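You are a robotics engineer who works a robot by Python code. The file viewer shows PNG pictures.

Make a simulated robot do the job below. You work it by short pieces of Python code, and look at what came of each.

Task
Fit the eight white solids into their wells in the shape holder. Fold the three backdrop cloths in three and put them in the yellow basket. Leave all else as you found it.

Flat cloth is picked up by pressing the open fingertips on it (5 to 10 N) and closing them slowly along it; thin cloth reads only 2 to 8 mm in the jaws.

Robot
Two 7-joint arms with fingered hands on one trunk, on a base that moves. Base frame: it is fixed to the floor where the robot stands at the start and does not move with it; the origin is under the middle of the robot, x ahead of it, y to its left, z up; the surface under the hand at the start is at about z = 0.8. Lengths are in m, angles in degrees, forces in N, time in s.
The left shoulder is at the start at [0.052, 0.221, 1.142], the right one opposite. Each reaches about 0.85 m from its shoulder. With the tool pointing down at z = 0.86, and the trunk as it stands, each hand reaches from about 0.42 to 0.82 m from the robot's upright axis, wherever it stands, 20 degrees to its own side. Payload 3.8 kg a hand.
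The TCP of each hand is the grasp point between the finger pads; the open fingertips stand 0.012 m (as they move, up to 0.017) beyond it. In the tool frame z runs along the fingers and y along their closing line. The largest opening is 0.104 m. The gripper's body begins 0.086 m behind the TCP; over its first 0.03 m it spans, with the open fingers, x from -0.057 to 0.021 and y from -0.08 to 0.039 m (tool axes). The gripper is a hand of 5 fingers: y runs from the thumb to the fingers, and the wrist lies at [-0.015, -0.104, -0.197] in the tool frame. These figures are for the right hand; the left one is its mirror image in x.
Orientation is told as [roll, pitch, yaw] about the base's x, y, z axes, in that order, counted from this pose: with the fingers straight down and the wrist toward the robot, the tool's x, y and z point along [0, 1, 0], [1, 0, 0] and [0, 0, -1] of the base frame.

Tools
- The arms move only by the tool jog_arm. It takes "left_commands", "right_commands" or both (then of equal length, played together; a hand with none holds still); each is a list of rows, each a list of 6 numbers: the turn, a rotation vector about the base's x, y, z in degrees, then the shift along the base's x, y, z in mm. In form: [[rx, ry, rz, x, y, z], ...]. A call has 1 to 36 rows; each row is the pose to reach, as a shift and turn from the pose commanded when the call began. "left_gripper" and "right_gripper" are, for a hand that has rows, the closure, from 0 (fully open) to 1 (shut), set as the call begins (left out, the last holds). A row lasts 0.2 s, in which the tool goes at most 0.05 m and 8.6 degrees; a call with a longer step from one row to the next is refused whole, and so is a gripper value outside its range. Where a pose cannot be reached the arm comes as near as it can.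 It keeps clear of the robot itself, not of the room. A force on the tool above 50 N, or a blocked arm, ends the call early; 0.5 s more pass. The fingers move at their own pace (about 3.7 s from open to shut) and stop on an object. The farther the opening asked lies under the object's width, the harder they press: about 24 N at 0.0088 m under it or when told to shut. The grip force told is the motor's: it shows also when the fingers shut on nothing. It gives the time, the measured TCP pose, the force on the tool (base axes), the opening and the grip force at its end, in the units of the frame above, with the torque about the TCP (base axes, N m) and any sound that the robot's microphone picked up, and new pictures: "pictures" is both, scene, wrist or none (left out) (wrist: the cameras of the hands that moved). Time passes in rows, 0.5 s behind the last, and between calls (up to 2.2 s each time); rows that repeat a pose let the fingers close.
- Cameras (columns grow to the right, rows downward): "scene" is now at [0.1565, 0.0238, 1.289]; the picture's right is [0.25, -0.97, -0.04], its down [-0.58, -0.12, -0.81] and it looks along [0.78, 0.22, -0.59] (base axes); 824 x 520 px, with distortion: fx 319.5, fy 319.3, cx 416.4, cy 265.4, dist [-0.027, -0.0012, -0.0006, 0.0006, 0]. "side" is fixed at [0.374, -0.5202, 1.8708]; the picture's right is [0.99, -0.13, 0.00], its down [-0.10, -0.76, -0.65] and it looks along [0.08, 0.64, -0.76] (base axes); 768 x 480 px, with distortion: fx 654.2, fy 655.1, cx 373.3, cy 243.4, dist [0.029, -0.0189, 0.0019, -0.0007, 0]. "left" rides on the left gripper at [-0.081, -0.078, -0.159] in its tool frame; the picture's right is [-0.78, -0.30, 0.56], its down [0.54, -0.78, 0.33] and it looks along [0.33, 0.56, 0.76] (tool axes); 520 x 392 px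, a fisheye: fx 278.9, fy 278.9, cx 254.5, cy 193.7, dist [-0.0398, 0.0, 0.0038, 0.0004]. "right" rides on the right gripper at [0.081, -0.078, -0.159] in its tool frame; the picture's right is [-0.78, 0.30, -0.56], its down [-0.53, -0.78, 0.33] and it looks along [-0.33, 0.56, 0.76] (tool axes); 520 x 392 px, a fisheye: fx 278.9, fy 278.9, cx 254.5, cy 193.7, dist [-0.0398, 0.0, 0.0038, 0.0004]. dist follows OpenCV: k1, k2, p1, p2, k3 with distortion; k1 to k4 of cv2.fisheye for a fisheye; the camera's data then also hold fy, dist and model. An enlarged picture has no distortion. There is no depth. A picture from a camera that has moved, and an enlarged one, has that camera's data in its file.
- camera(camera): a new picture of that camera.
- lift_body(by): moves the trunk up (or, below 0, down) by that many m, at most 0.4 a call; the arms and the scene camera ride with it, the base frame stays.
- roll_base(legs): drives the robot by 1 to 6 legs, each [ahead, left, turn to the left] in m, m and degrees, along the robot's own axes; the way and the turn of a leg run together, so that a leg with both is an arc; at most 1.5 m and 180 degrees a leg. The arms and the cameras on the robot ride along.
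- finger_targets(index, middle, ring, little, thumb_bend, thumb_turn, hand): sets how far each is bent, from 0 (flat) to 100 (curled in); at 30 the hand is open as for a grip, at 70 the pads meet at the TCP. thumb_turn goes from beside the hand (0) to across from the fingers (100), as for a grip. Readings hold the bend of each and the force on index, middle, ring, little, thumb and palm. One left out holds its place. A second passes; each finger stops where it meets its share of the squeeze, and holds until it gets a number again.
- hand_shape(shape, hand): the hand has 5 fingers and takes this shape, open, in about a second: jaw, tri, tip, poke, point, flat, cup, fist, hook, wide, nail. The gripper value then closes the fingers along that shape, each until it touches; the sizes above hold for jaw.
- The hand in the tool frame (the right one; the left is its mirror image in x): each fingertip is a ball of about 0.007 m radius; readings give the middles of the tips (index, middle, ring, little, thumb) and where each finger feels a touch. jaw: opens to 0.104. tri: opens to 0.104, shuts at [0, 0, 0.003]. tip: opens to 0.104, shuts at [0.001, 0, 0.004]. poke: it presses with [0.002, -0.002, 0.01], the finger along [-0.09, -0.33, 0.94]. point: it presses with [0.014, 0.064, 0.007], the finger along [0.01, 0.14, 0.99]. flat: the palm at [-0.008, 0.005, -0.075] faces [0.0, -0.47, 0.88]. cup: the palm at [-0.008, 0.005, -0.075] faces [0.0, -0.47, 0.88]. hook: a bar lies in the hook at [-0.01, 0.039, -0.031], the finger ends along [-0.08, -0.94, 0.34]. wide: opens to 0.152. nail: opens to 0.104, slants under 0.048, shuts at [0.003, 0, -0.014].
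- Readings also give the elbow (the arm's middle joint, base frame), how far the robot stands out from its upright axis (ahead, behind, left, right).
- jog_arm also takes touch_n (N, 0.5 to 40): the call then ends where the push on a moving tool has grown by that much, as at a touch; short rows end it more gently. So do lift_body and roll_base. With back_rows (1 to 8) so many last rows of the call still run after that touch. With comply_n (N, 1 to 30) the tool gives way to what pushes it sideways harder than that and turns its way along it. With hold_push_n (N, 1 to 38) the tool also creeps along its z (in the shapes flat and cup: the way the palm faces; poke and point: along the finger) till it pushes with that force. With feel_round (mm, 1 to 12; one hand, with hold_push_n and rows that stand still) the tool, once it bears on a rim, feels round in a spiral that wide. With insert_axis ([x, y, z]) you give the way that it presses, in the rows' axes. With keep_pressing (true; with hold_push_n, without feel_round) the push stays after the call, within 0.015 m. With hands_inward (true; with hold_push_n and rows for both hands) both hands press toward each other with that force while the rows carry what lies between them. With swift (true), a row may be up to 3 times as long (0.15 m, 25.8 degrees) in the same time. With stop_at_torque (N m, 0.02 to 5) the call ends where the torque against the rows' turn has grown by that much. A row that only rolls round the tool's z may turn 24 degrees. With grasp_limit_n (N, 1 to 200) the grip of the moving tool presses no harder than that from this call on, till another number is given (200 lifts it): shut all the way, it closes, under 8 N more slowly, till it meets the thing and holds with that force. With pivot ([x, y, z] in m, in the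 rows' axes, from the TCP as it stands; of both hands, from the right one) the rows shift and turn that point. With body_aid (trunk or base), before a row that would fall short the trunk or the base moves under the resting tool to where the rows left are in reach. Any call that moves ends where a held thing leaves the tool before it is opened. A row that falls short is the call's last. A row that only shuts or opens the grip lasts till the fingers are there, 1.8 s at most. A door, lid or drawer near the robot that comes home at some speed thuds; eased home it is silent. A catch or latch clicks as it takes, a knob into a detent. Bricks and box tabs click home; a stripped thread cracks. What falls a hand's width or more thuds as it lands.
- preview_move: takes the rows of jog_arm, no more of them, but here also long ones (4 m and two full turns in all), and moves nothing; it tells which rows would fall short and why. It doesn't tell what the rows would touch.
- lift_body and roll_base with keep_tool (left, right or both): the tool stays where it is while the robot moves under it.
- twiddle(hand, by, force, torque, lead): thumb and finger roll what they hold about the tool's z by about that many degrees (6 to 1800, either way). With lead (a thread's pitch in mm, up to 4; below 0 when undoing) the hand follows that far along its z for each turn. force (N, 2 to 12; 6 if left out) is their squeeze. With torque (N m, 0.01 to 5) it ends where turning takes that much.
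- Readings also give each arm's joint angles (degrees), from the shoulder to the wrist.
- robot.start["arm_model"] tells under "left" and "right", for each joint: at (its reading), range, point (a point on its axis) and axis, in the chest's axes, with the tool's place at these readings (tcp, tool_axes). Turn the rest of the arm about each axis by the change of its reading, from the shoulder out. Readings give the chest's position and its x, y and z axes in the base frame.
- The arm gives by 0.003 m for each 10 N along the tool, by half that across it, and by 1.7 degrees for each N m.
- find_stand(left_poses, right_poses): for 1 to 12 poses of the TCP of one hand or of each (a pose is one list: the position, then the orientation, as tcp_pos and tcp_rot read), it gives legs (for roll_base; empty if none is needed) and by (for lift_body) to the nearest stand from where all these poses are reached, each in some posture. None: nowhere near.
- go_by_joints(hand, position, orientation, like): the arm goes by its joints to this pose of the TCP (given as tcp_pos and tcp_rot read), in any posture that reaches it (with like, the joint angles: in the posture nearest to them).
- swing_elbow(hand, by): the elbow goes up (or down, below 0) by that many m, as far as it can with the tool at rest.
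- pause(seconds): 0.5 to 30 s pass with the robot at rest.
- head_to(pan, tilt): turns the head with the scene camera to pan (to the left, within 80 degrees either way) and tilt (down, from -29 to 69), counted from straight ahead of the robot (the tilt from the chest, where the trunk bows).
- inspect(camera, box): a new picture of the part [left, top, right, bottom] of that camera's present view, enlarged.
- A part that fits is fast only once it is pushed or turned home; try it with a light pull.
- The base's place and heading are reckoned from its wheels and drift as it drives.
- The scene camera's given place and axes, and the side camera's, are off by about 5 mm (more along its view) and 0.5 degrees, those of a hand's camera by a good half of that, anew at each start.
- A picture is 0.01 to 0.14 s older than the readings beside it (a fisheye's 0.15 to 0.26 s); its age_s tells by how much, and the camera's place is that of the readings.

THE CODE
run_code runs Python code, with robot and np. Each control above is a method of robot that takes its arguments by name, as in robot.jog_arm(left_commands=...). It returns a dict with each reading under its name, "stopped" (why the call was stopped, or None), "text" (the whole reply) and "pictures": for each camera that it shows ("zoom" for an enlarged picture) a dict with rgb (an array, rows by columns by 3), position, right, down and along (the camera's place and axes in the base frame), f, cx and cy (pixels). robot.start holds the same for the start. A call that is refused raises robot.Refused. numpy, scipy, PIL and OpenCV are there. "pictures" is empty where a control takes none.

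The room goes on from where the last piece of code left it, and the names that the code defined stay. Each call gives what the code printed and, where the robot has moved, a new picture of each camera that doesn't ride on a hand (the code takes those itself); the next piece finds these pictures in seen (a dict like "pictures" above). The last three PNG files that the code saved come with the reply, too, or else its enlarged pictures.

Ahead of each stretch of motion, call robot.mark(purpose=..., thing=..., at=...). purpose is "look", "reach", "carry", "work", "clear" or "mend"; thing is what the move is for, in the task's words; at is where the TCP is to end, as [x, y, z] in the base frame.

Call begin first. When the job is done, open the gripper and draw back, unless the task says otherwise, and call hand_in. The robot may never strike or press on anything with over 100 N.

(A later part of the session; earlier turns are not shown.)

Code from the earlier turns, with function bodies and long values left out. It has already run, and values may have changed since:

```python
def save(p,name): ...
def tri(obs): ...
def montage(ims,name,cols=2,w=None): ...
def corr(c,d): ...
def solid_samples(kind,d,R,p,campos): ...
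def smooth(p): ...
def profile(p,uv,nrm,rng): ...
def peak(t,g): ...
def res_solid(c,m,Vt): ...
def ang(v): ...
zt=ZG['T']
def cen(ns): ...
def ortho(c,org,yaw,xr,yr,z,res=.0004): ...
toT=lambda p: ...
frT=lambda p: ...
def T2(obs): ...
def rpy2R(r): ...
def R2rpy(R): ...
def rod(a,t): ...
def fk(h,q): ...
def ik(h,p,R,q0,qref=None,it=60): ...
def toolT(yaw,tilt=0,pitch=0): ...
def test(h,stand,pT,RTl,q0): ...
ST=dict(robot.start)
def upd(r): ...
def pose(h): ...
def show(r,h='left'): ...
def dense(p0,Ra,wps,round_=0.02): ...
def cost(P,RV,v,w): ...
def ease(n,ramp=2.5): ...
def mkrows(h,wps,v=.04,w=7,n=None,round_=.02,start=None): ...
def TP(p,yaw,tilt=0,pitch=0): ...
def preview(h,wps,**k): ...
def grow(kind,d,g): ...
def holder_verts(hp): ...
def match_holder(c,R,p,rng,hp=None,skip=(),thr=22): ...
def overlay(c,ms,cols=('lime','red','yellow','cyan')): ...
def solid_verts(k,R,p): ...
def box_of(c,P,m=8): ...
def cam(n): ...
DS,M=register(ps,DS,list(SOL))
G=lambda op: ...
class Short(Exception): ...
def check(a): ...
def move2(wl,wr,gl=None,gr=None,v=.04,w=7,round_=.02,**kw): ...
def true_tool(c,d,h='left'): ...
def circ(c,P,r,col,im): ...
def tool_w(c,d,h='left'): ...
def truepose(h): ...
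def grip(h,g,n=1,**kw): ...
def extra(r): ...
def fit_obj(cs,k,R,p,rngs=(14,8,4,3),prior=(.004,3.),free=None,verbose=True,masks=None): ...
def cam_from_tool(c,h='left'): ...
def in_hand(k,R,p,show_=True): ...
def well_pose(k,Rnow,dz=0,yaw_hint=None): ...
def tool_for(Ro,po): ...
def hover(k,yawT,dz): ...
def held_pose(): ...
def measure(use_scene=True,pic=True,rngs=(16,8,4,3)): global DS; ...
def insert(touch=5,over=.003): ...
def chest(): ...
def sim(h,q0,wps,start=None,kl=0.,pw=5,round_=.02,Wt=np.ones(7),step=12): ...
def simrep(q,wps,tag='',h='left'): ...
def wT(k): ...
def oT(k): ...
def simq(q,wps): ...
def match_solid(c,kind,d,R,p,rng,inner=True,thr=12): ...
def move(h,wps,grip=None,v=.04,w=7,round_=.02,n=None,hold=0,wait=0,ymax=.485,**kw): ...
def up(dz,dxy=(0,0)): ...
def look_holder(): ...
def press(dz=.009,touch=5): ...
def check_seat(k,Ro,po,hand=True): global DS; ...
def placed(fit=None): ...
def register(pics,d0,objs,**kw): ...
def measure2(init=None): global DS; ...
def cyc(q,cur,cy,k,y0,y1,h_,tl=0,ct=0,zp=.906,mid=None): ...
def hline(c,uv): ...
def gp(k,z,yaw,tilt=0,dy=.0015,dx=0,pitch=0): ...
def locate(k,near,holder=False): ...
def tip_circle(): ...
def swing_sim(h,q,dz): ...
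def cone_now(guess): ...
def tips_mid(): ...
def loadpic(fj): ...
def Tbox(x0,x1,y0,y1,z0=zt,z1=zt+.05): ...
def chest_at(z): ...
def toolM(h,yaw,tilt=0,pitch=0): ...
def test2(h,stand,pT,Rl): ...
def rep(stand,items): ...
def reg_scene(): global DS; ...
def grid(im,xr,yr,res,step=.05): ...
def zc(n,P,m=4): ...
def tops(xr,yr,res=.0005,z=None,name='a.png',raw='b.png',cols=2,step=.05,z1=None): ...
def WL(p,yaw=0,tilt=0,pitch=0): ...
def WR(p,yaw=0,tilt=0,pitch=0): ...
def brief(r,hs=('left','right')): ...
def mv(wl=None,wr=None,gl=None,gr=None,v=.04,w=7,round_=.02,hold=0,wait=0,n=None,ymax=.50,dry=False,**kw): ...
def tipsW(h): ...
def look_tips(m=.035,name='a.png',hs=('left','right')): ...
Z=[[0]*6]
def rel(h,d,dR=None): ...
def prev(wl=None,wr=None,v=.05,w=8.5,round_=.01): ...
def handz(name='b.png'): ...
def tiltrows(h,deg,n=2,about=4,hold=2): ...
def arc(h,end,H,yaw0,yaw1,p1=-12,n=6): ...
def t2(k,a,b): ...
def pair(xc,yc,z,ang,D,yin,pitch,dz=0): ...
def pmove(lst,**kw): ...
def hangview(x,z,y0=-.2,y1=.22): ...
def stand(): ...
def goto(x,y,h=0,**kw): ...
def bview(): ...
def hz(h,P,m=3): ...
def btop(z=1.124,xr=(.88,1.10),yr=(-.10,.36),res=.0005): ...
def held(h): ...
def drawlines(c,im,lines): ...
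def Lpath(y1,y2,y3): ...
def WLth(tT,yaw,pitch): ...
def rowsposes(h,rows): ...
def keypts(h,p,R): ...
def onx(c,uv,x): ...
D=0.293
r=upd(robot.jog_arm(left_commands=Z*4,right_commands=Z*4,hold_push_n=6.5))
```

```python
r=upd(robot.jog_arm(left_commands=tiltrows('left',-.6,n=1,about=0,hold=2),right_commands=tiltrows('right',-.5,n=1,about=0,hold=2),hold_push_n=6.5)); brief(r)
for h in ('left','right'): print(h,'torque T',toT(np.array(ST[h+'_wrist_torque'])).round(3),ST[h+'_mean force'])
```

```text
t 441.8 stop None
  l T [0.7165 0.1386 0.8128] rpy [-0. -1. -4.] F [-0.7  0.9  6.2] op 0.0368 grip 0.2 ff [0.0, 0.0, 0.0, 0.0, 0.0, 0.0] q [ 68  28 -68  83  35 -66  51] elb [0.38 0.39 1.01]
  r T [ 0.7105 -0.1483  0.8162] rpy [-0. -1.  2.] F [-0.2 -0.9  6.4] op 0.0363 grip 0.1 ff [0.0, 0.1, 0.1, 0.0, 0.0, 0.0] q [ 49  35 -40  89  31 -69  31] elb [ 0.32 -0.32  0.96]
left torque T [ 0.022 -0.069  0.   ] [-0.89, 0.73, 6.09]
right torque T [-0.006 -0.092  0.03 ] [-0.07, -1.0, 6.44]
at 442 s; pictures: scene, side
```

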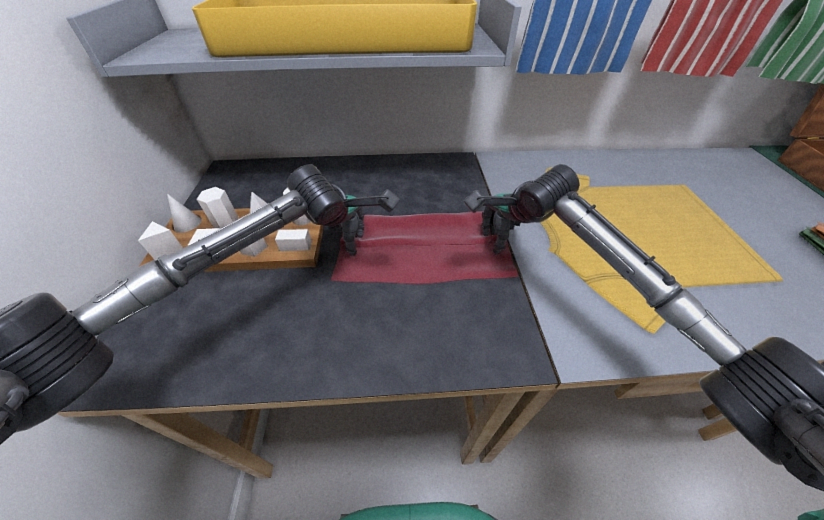

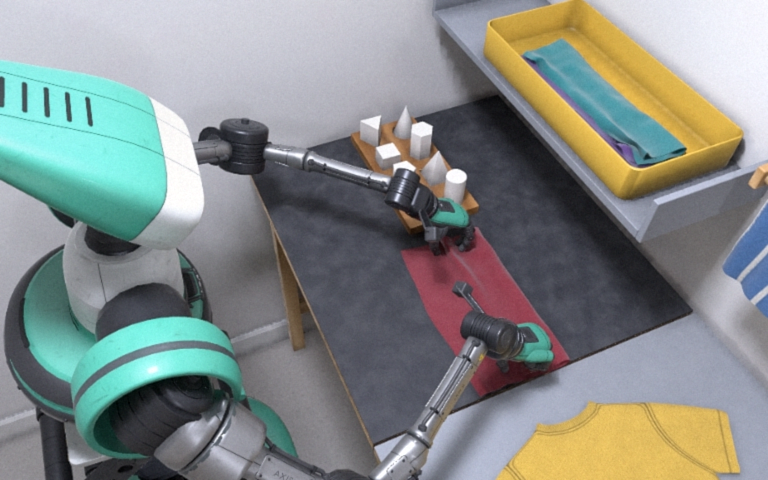

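```python
r=upd(robot.jog_arm(left_commands=Z*3,right_commands=Z*3,left_gripper=1.,right_gripper=1.,hold_push_n=6.5,grasp_limit_n=7)); brief(r)
for h in ('left','right'): print(h,ST[h+'_fingertips'],ST[h+'_mean force'])
look_tips(.04); montage([cam('left')['rgb'],cam('right')['rgb']],'b.png')
```

```text
t 444.5 stop None
  l T [0.7165 0.138  0.8131] rpy [-0. -1. -4.] F [-1.3 -0.4  5.9] op 0.0 grip 6.7 ff [0.0, 0.0, 0.0, 0.0, 0.0, 0.1] q [ 68  28 -68  83  34 -65  51] elb [0.38 0.39 1.01]
  r T [ 0.7095 -0.1479  0.8158] rpy [-0. -0.  2.] F [-0.5 -0.2  5.4] op 0.0005 grip 7.2 ff [0.0, 0.0, 0.1, 0.0, 0.1, 0.0] q [ 49  35 -40  89  31 -69  31] elb [ 0.32 -0.32  0.96]
left [[-0.0084, 0.0043, 0.0047], [0.0084, 0.0039, 0.0039], [0.0242, -0.0077, -0.0632], [0.036, -0.0065, -0.0688], [0.0, -0.0093, 0.004]] [-1.19, -0.71, 6.4]
right [[0.0073, 0.0045, 0.0033], [-0.0095, 0.0037, 0.0036], [-0.0246, -0.007, -0.062], [-0.037, -0.0067, -0.0682], [-0.0002, -0.0113, 0.0031]] [-0.38, -0.18, 5.54]
at 445 s; pictures: scene, side, a.png, b.png
```

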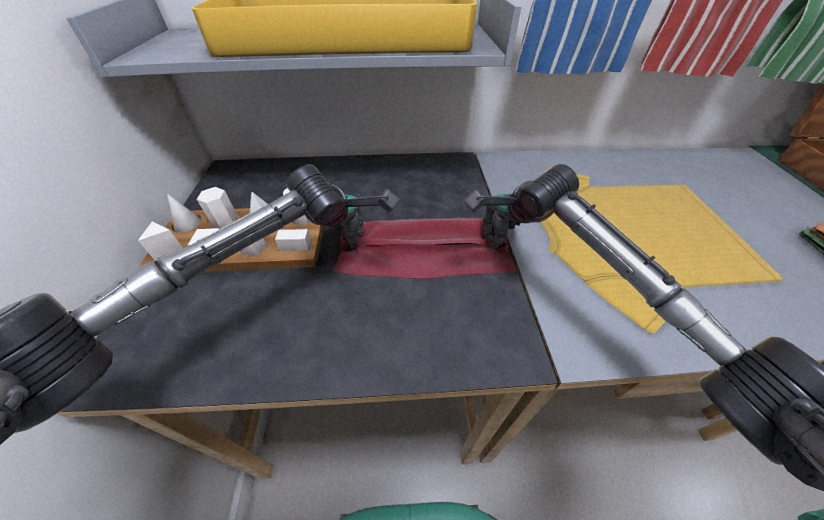

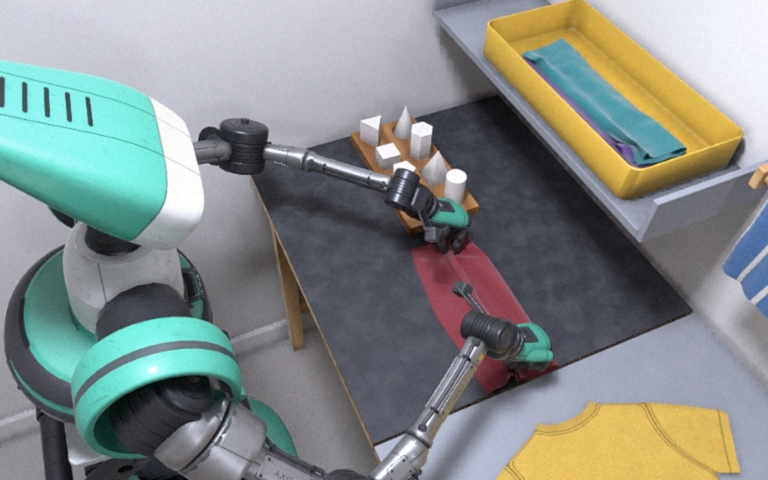

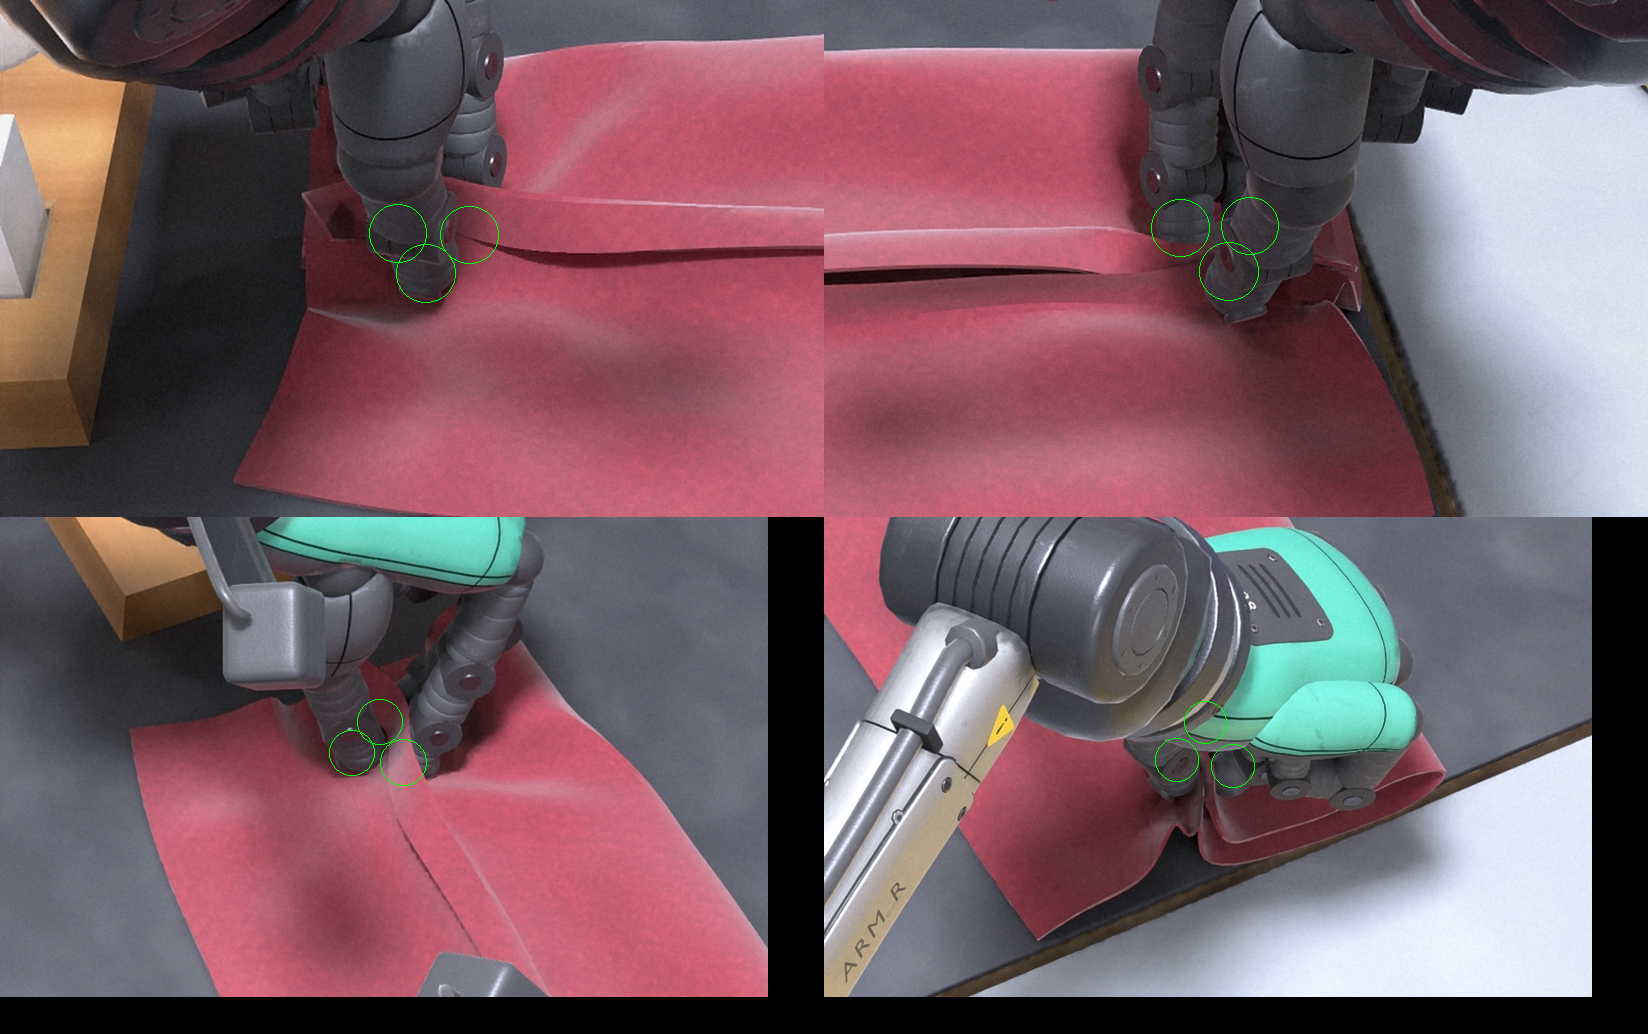

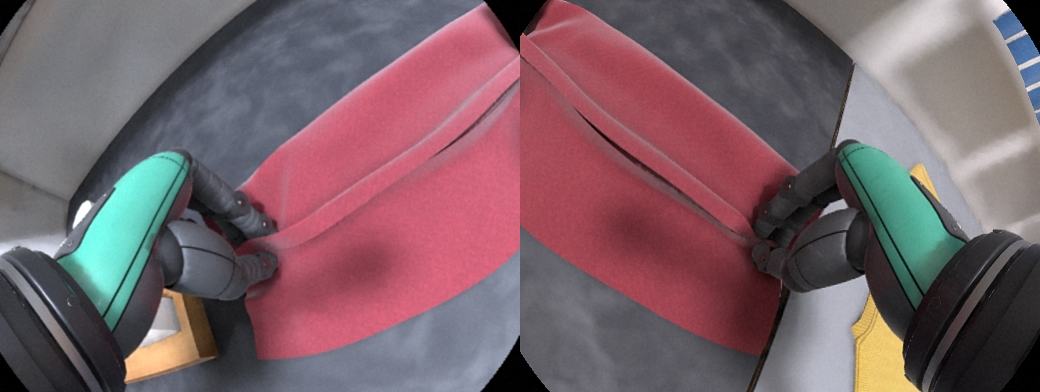

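```python
D=0.283
robot.mark(purpose='work',thing='red backdrop cloth: lift by the second fold line so it folds in three',at=frT([0.70,0.15,0.97]).tolist())
r=pmove([(0.713,-.005,0.86,-1,0.285,3,1),(0.712,-.003,0.915,-.5,D,3.5,3),(0.708,.004,0.965,0,D,4.5,9)],v=.02,w=5,grasp_limit_n=11)
c1,c2=hangview(0.71,0.965,-.2,.2)
```

```text
t 447.1 stop None
  l T [0.7083 0.1466 0.9614] rpy [ 0. -9. -5.] F [-0.1 -0.2 -0.2] op 0.0 grip 11.4 ff [0.1, 0.0, 0.1, 0.1, 0.0, 0.1] q [ 76  34 -62  98  37 -77  50] elb [0.38 0.42 1.06]
  r T [ 0.7084 -0.1381  0.9616] rpy [ 0. -9.  4.] F [ 0.  -0.2  0.7] op 0.0 grip 10.8 ff [0.0, 0.0, 0.0, 0.1, 0.0, 0.1] q [ 56  38 -34 101  35 -80  31] elb [ 0.33 -0.33  1.  ]
at 448 s; pictures: scene, side, a.png, b.png
```

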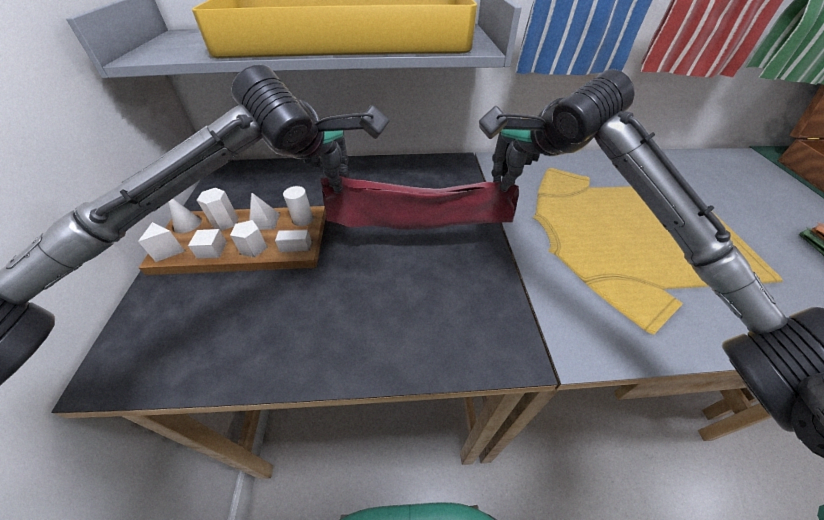

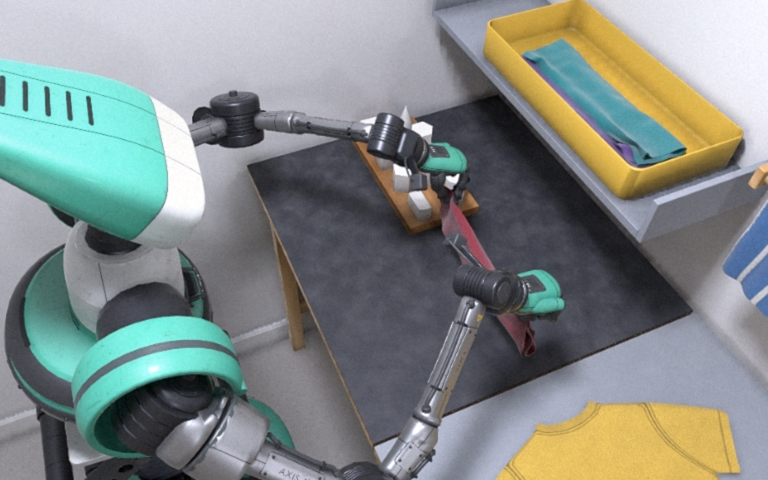

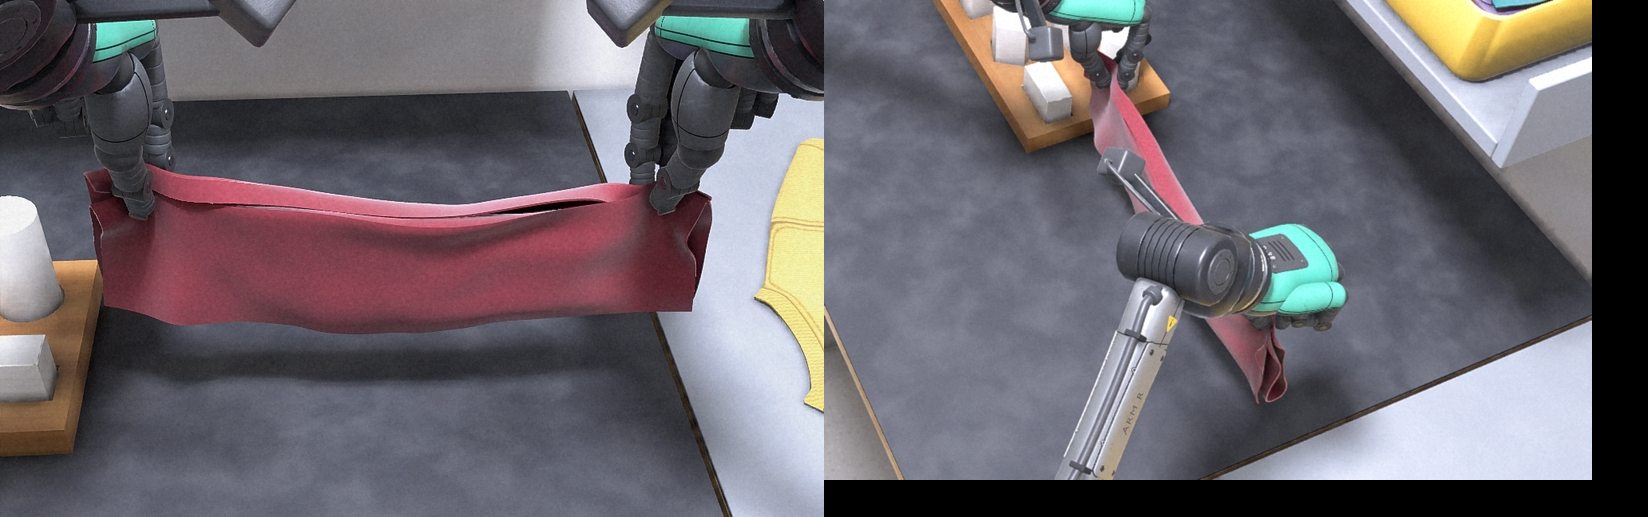

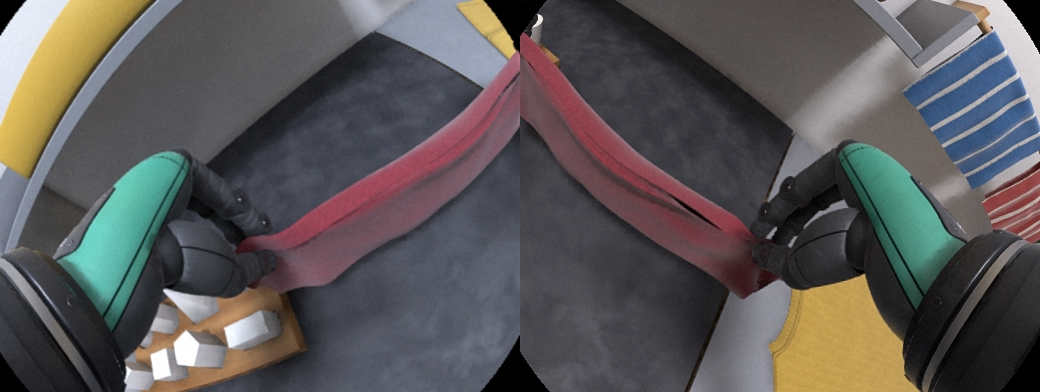

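```python
D=0.285
robot.mark(purpose='carry',thing='red backdrop cloth to the yellow basket',at=frT([0.68,0.226,1.312]).tolist())
r=pmove([(0.695,.025,1.07,0,D,6,20),(0.68,.084,1.312,0,D,6,38)],v=.03,w=5,grasp_limit_n=18)
c1,c2=hangview(0.68,1.31,-.12,.29)
```

```text
t 452.2 stop None
  l T [0.6794 0.2259 1.3117] rpy [  0. -38.  -6.] F [ 0.5 -0.4  0.7] op 0.0 grip 17.4 ff [0.0, 0.0, 0.0, 0.1, 0.0, 0.0] q [100  43 -44 104  46 -81  39] elb [0.37 0.46 1.17]
  r T [ 0.68   -0.0579  1.3124] rpy [ -0. -38.   6.] F [-0.2 -0.5  0.2] op 0.0 grip 17.9 ff [0.0, 0.1, 0.0, 0.1, 0.0, 0.0] q [ 93  24 -33 102  30 -92  34] elb [ 0.41 -0.27  1.14]
at 452 s; pictures: scene, side, a.png, b.png
```

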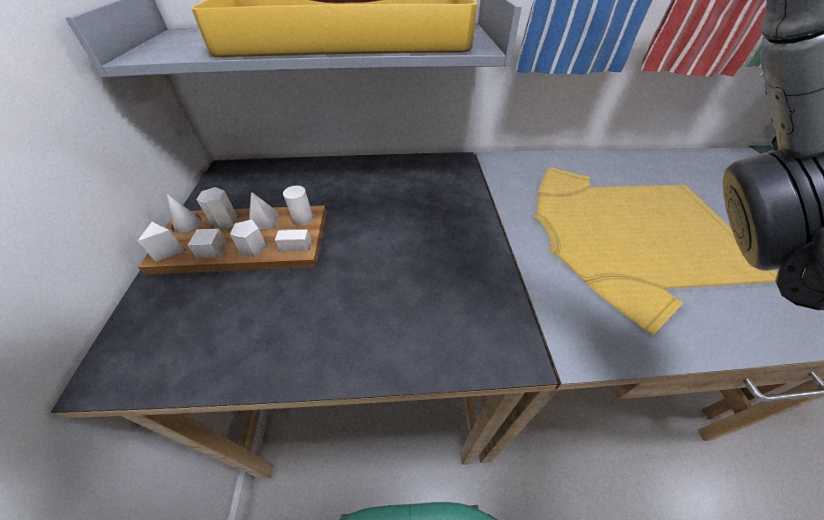

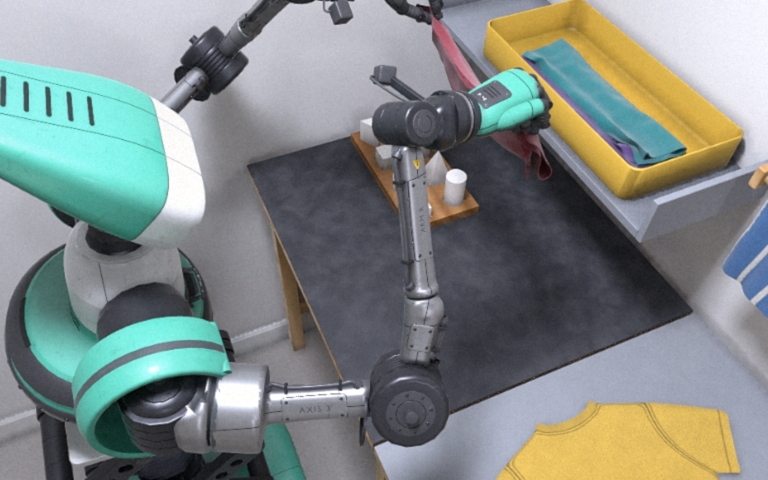

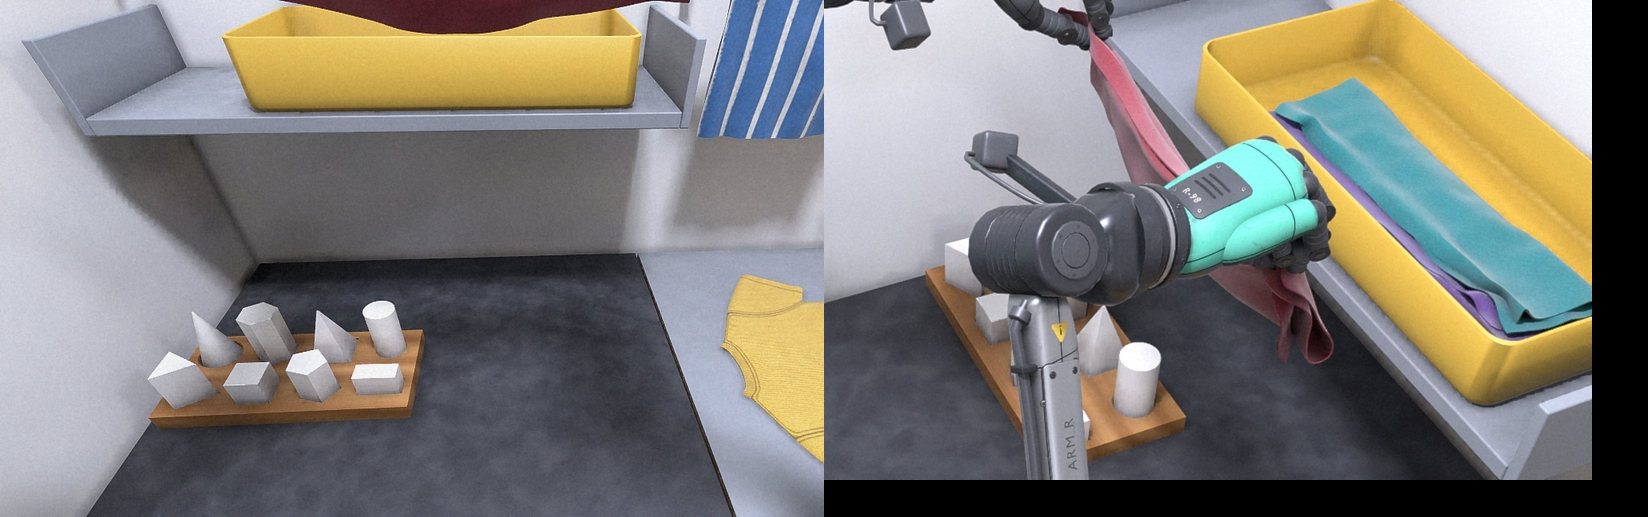

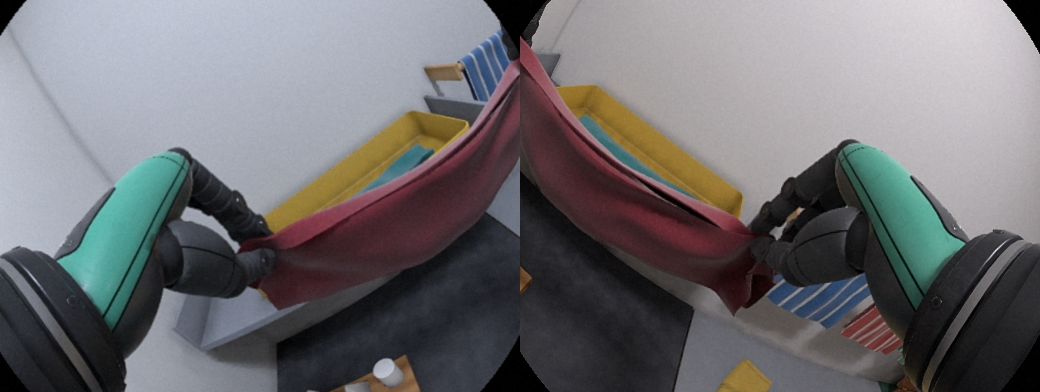

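```python
print(onx(c1,[[465,34],[330,8],[680,3]],0.675).round(3))
robot.mark(purpose='carry',thing='red backdrop cloth to the yellow basket',at=frT([0.965,0.272,1.165]).tolist())
r=goto(0.207,0.098)
reg_scene()
c=zc('side',Tbox(.75,1.10,-.10,.36,1.11,1.3),0); save(c,'a.png'); montage([cam('left')['rgb'],cam('right')['rgb']],'b.png')
```

```text
[[ 0.675  0.082  1.211]
 [ 0.675  0.175  1.226]
 [ 0.675 -0.077  1.228]]
t 454.8 stop None
  l T [0.7995 0.2705 1.3123] rpy [ -0. -38.  -6.] F [ 0.2 -0.1  0.6] op 0.0 grip 17.9 ff [0.0, 0.0, 0.0, 0.1, 0.0, 0.0] q [100  43 -44 104  46 -82  39] elb [0.49 0.5  1.17]
  r T [ 0.8014 -0.0133  1.3127] rpy [ -0. -38.   6.] F [-0.5 -0.6  0.6] op 0.0 grip 17.4 ff [0.1, 0.0, 0.0, 0.0, 0.0, 0.0] q [ 93  24 -33 102  30 -92  34] elb [ 0.53 -0.23  1.14]
stand [ 0.2026  0.0948 -0.2   ]
reg [ 0.2 -5.1  6.7] [ 0.28 -0.37  0.4 ] n 558 med 0.32 inl 0.90
at 455 s; pictures: scene, side, a.png, b.png
```

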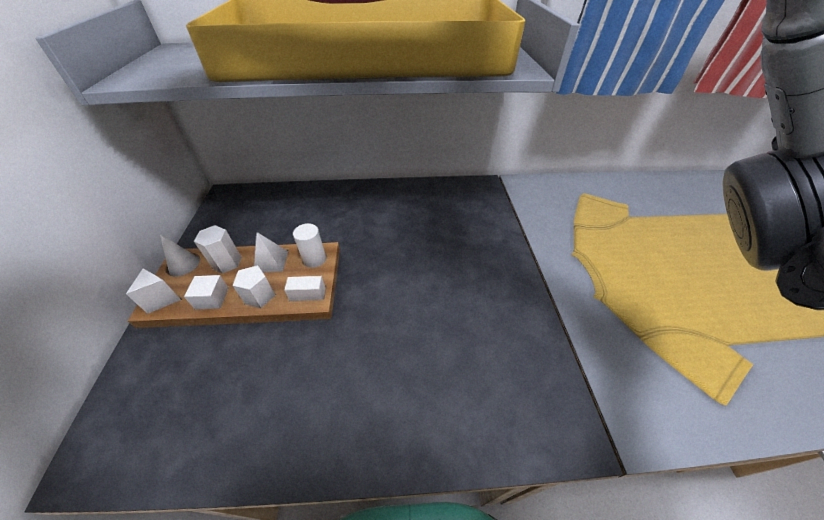

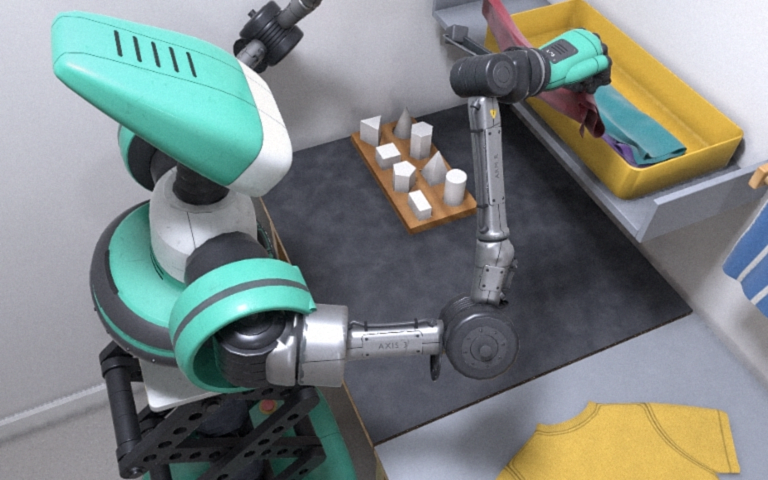

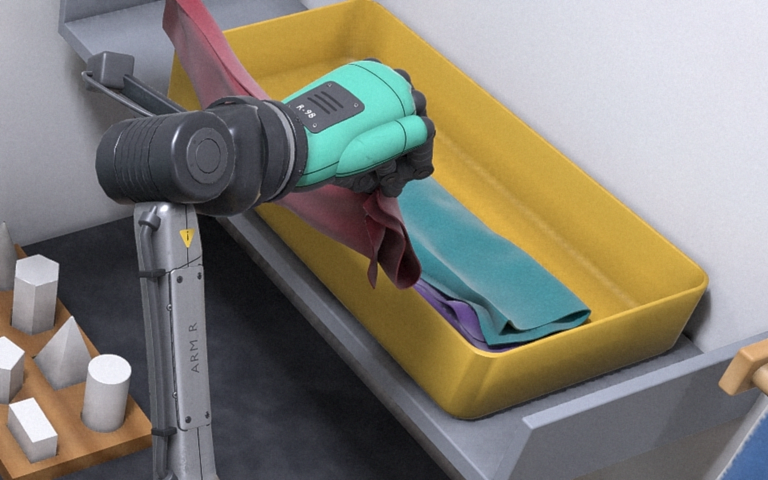

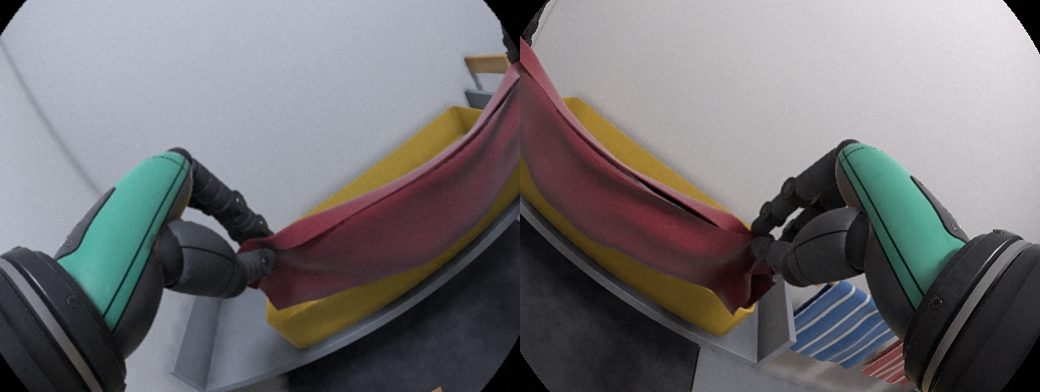

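```python
D=0.290
r=pmove([(0.93,.13,1.318,0,D,6,43),(1.054,.13,1.262,0,D,6,50)],v=.025,w=4)
c=zc('side',Tbox(.87,1.10,-.10,.36,1.11,1.27),0); cl,cr=cam('left'),cam('right'); save(c,'a.png'); montage([cl['rgb'],cr['rgb']],'b.png')
c5=zc('side',Tbox(.98,1.09,-.07,.03,1.11,1.27),0); c6=hz('right',Tbox(.98,1.09,-.07,.03,1.12,1.25)); c7=hz('left',Tbox(.98,1.09,.22,.33,1.12,1.25)); montage([c5['rgb'],c6['rgb'],c7['rgb']],'c.png',3)
```

```text
t 458.8 stop None
  l T [1.0543 0.2748 1.2617] rpy [  0. -50.  -6.] F [ 0.3 -2.2  1. ] op 0.0 grip 18.0 ff [0.0, 0.1, 0.0, 0.1, 0.0, 0.0] q [102  15 -50  38  38 -31  18] elb [0.55 0.37 1.17]
  r T [ 1.0541 -0.0148  1.2617] rpy [  0. -50.   6.] F [-0.4  1.3  0.5] op 0.0 grip 17.8 ff [0.0, 0.0, 0.0, 0.0, 0.1, 0.1] q [100   5 -37  36  20 -35  20] elb [ 0.55 -0.13  1.17]
at 464 s; pictures: scene, side, a.png, b.png
```

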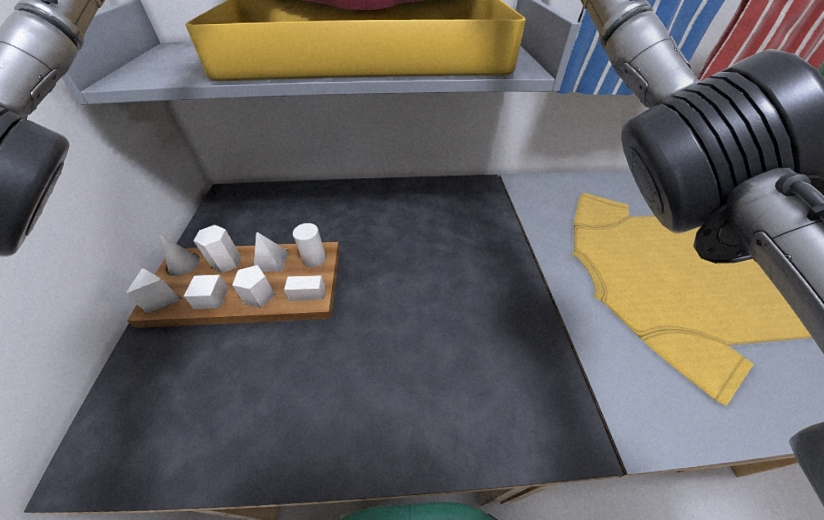

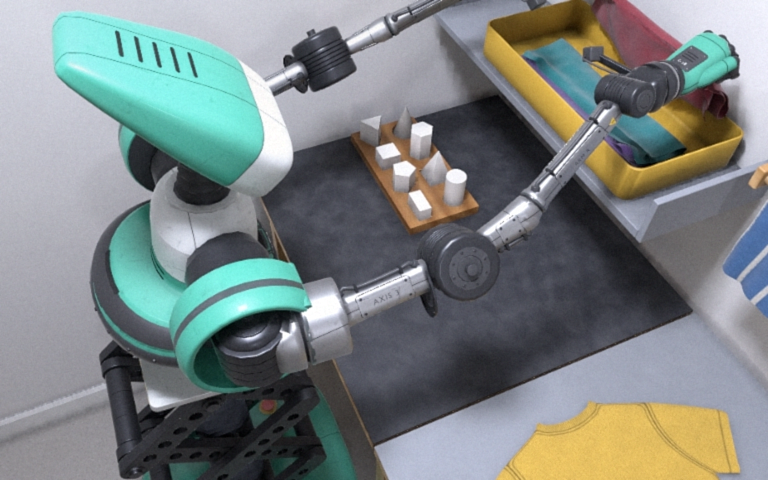

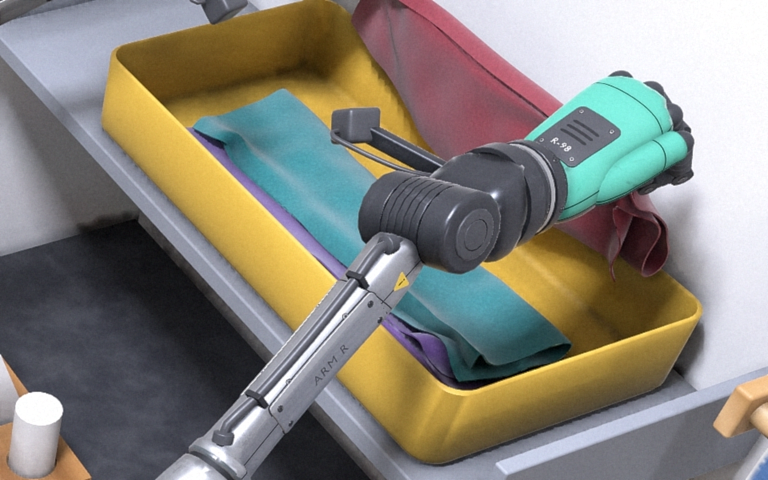

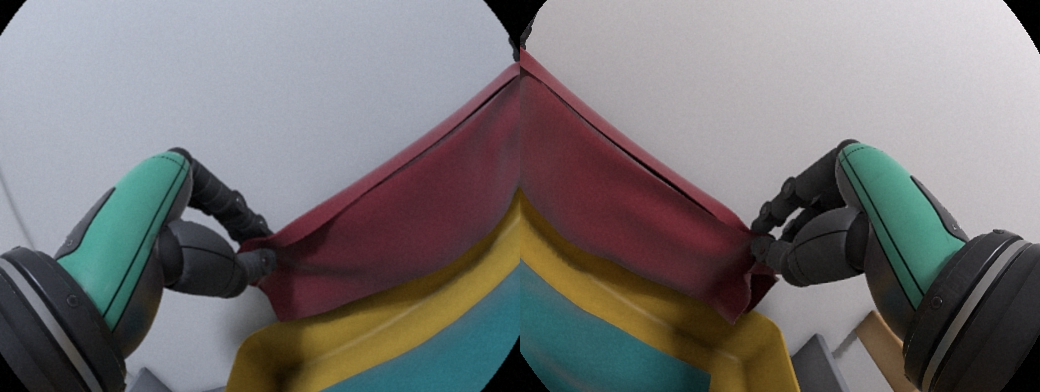

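```python
X,e=tri([(c,np.array([[614,281.]])),(cr,np.array([[735-520,324.]]))]); print('corner R',toT(X).round(3),e)
X,e=tri([(c,np.array([[352,22.]])),(cl,np.array([[279,322.]]))]); print('corner L',toT(X).round(3),e)
cS=corr(cam('scene'),DS)
for x in (1.03,1.05): print(onx(cS,[[360,10]],x).round(3))
montage([c5['rgb'],c6['rgb']],'a.png',2); save(c7,'b.png')
```

```text
corner R [ 1.066 -0.039  1.177] [np.float64(3.2), np.float64(3.2)]
corner L [1.093 0.316 1.179] [np.float64(0.6), np.float64(0.6)]
[[1.03  0.139 1.168]]
[[1.05  0.141 1.165]]
at 466 s; pictures: a.png, b.png
```

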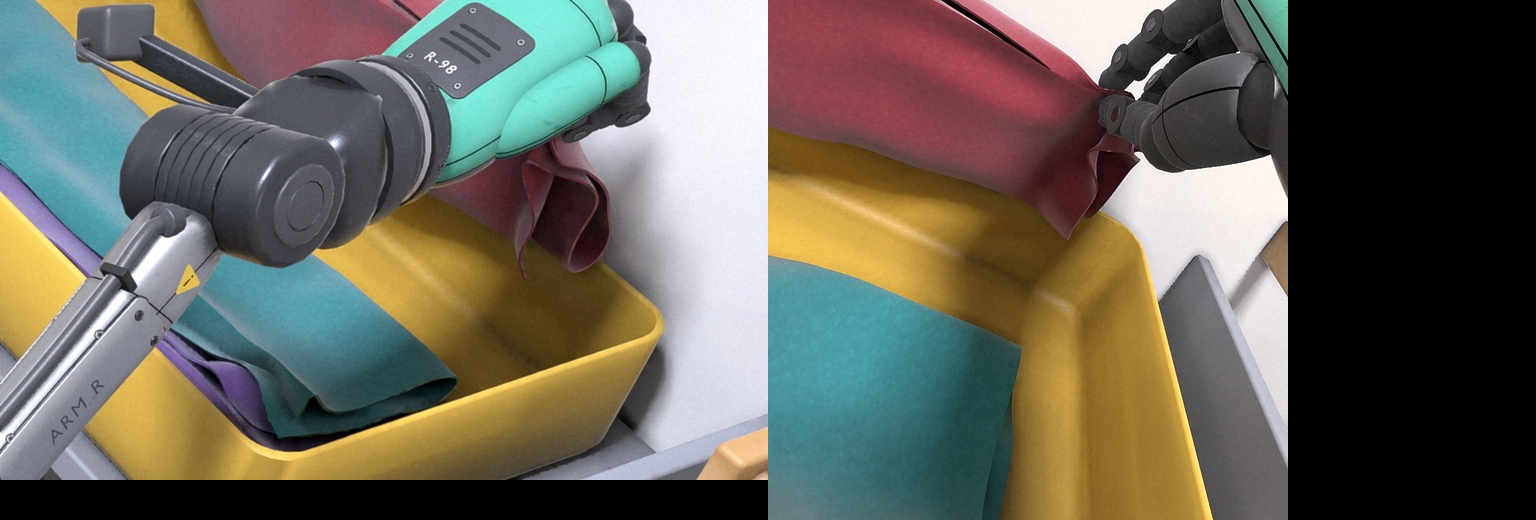

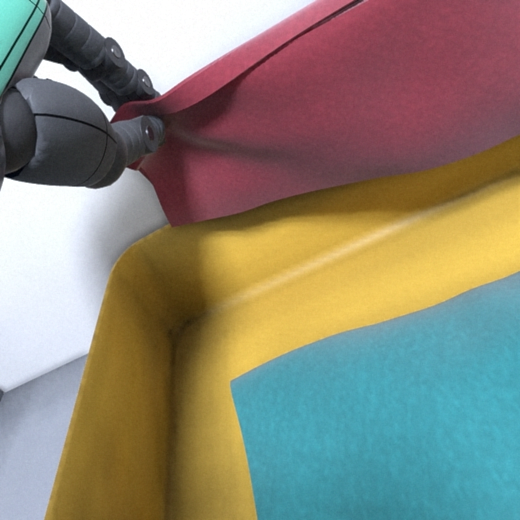

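```python
D=0.2875
r=pmove([(1.040,.13,1.243,0,D,6,48),(1.015,.13,1.217,0,D,6,42),(0.986,.13,1.188,0,D,6,31),(0.970,.13,1.173,0,0.286,6,22)],v=.014,w=4,round_=.01)
c=bview()
c5=zc('side',Tbox(.92,1.07,-.07,.03,1.11,1.19),0); save(c5,'c.png')
```

```text
t 471.9 stop None
  l T [0.9705 0.2732 1.1726] rpy [ -0. -22.  -6.] F [0.3 0.1 0.7] op 0.0 grip 18.0 ff [0.0, 0.1, 0.0, 0.1, 0.0, 0.0] q [ 98  24 -52  58  47 -65  21] elb [0.54 0.41 1.16]
  r T [ 0.9695 -0.0133  1.1736] rpy [  0. -22.   6.] F [0.7 0.1 0.8] op 0.0 grip 18.4 ff [0.0, 0.0, 0.0, 0.0, 0.0, 0.1] q [ 94  11 -39  56  31 -71  20] elb [ 0.55 -0.16  1.14]
at 475 s; pictures: scene, side, a.png, b.png, c.png
```

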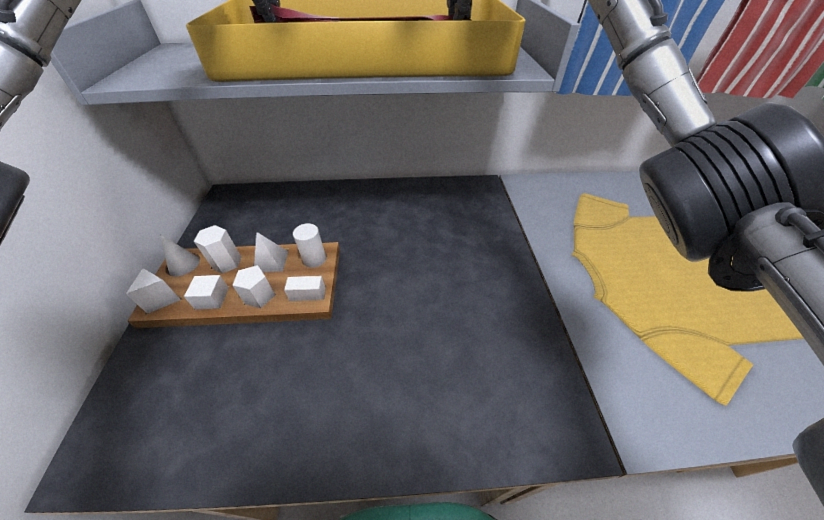

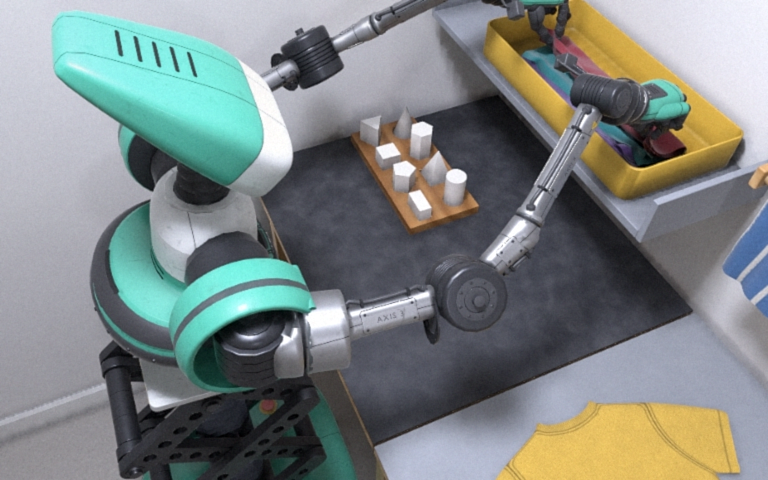

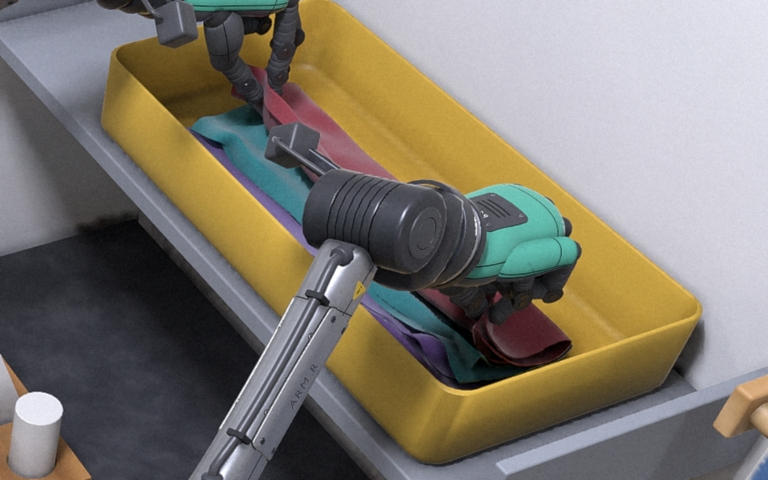

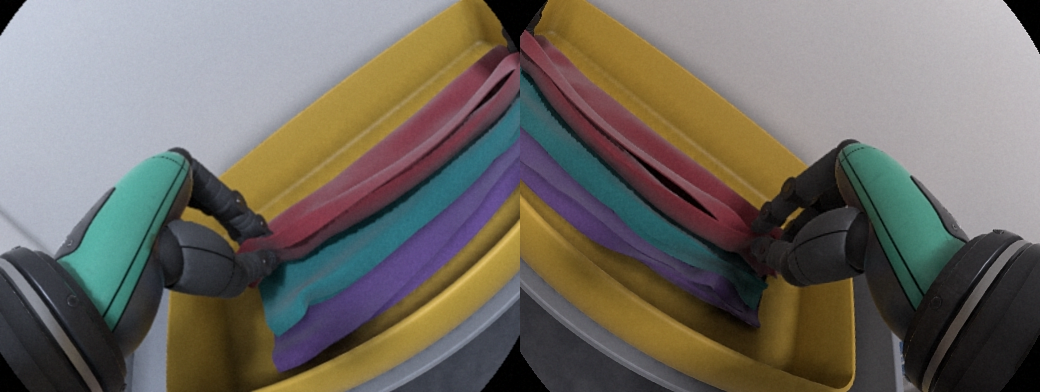

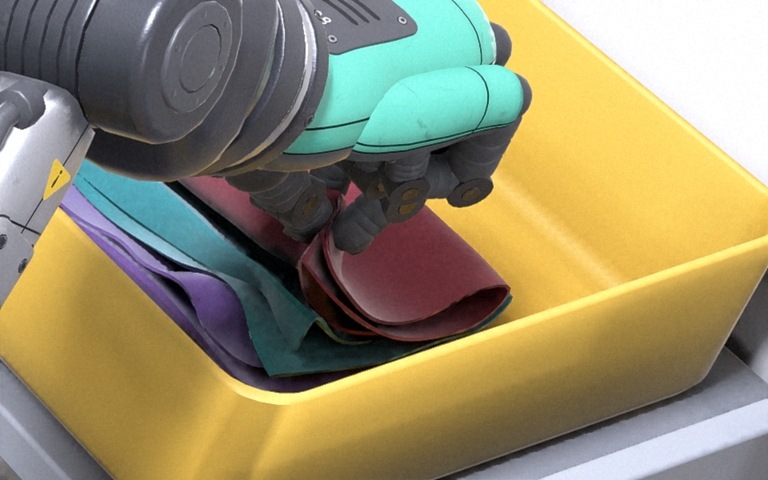

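```python
r=pmove([(0.954,.13,1.161,0,0.285,6,16)],v=.008,w=3,hold=1)
c=bview()
c5=zc('side',Tbox(.92,1.07,-.07,.03,1.11,1.19),0); save(c5,'c.png')
```

```text
t 479.5 stop None
  l T [0.9541 0.2729 1.1608] rpy [  0. -16.  -6.] F [0.  0.  0.6] op 0.0 grip 18.0 ff [0.0, 0.0, 0.0, 0.1, 0.1, 0.0] q [ 99  23 -52  57  49 -71  20] elb [0.54 0.41 1.16]
  r T [ 0.9549 -0.0125  1.1604] rpy [ -0. -16.   6.] F [0.4 0.2 0.7] op 0.0 grip 17.9 ff [0.0, 0.0, 0.0, 0.0, 0.1, 0.0] q [ 95  10 -39  54  33 -76  19] elb [ 0.55 -0.16  1.14]
at 483 s; pictures: scene, side, a.png, b.png, c.png
```

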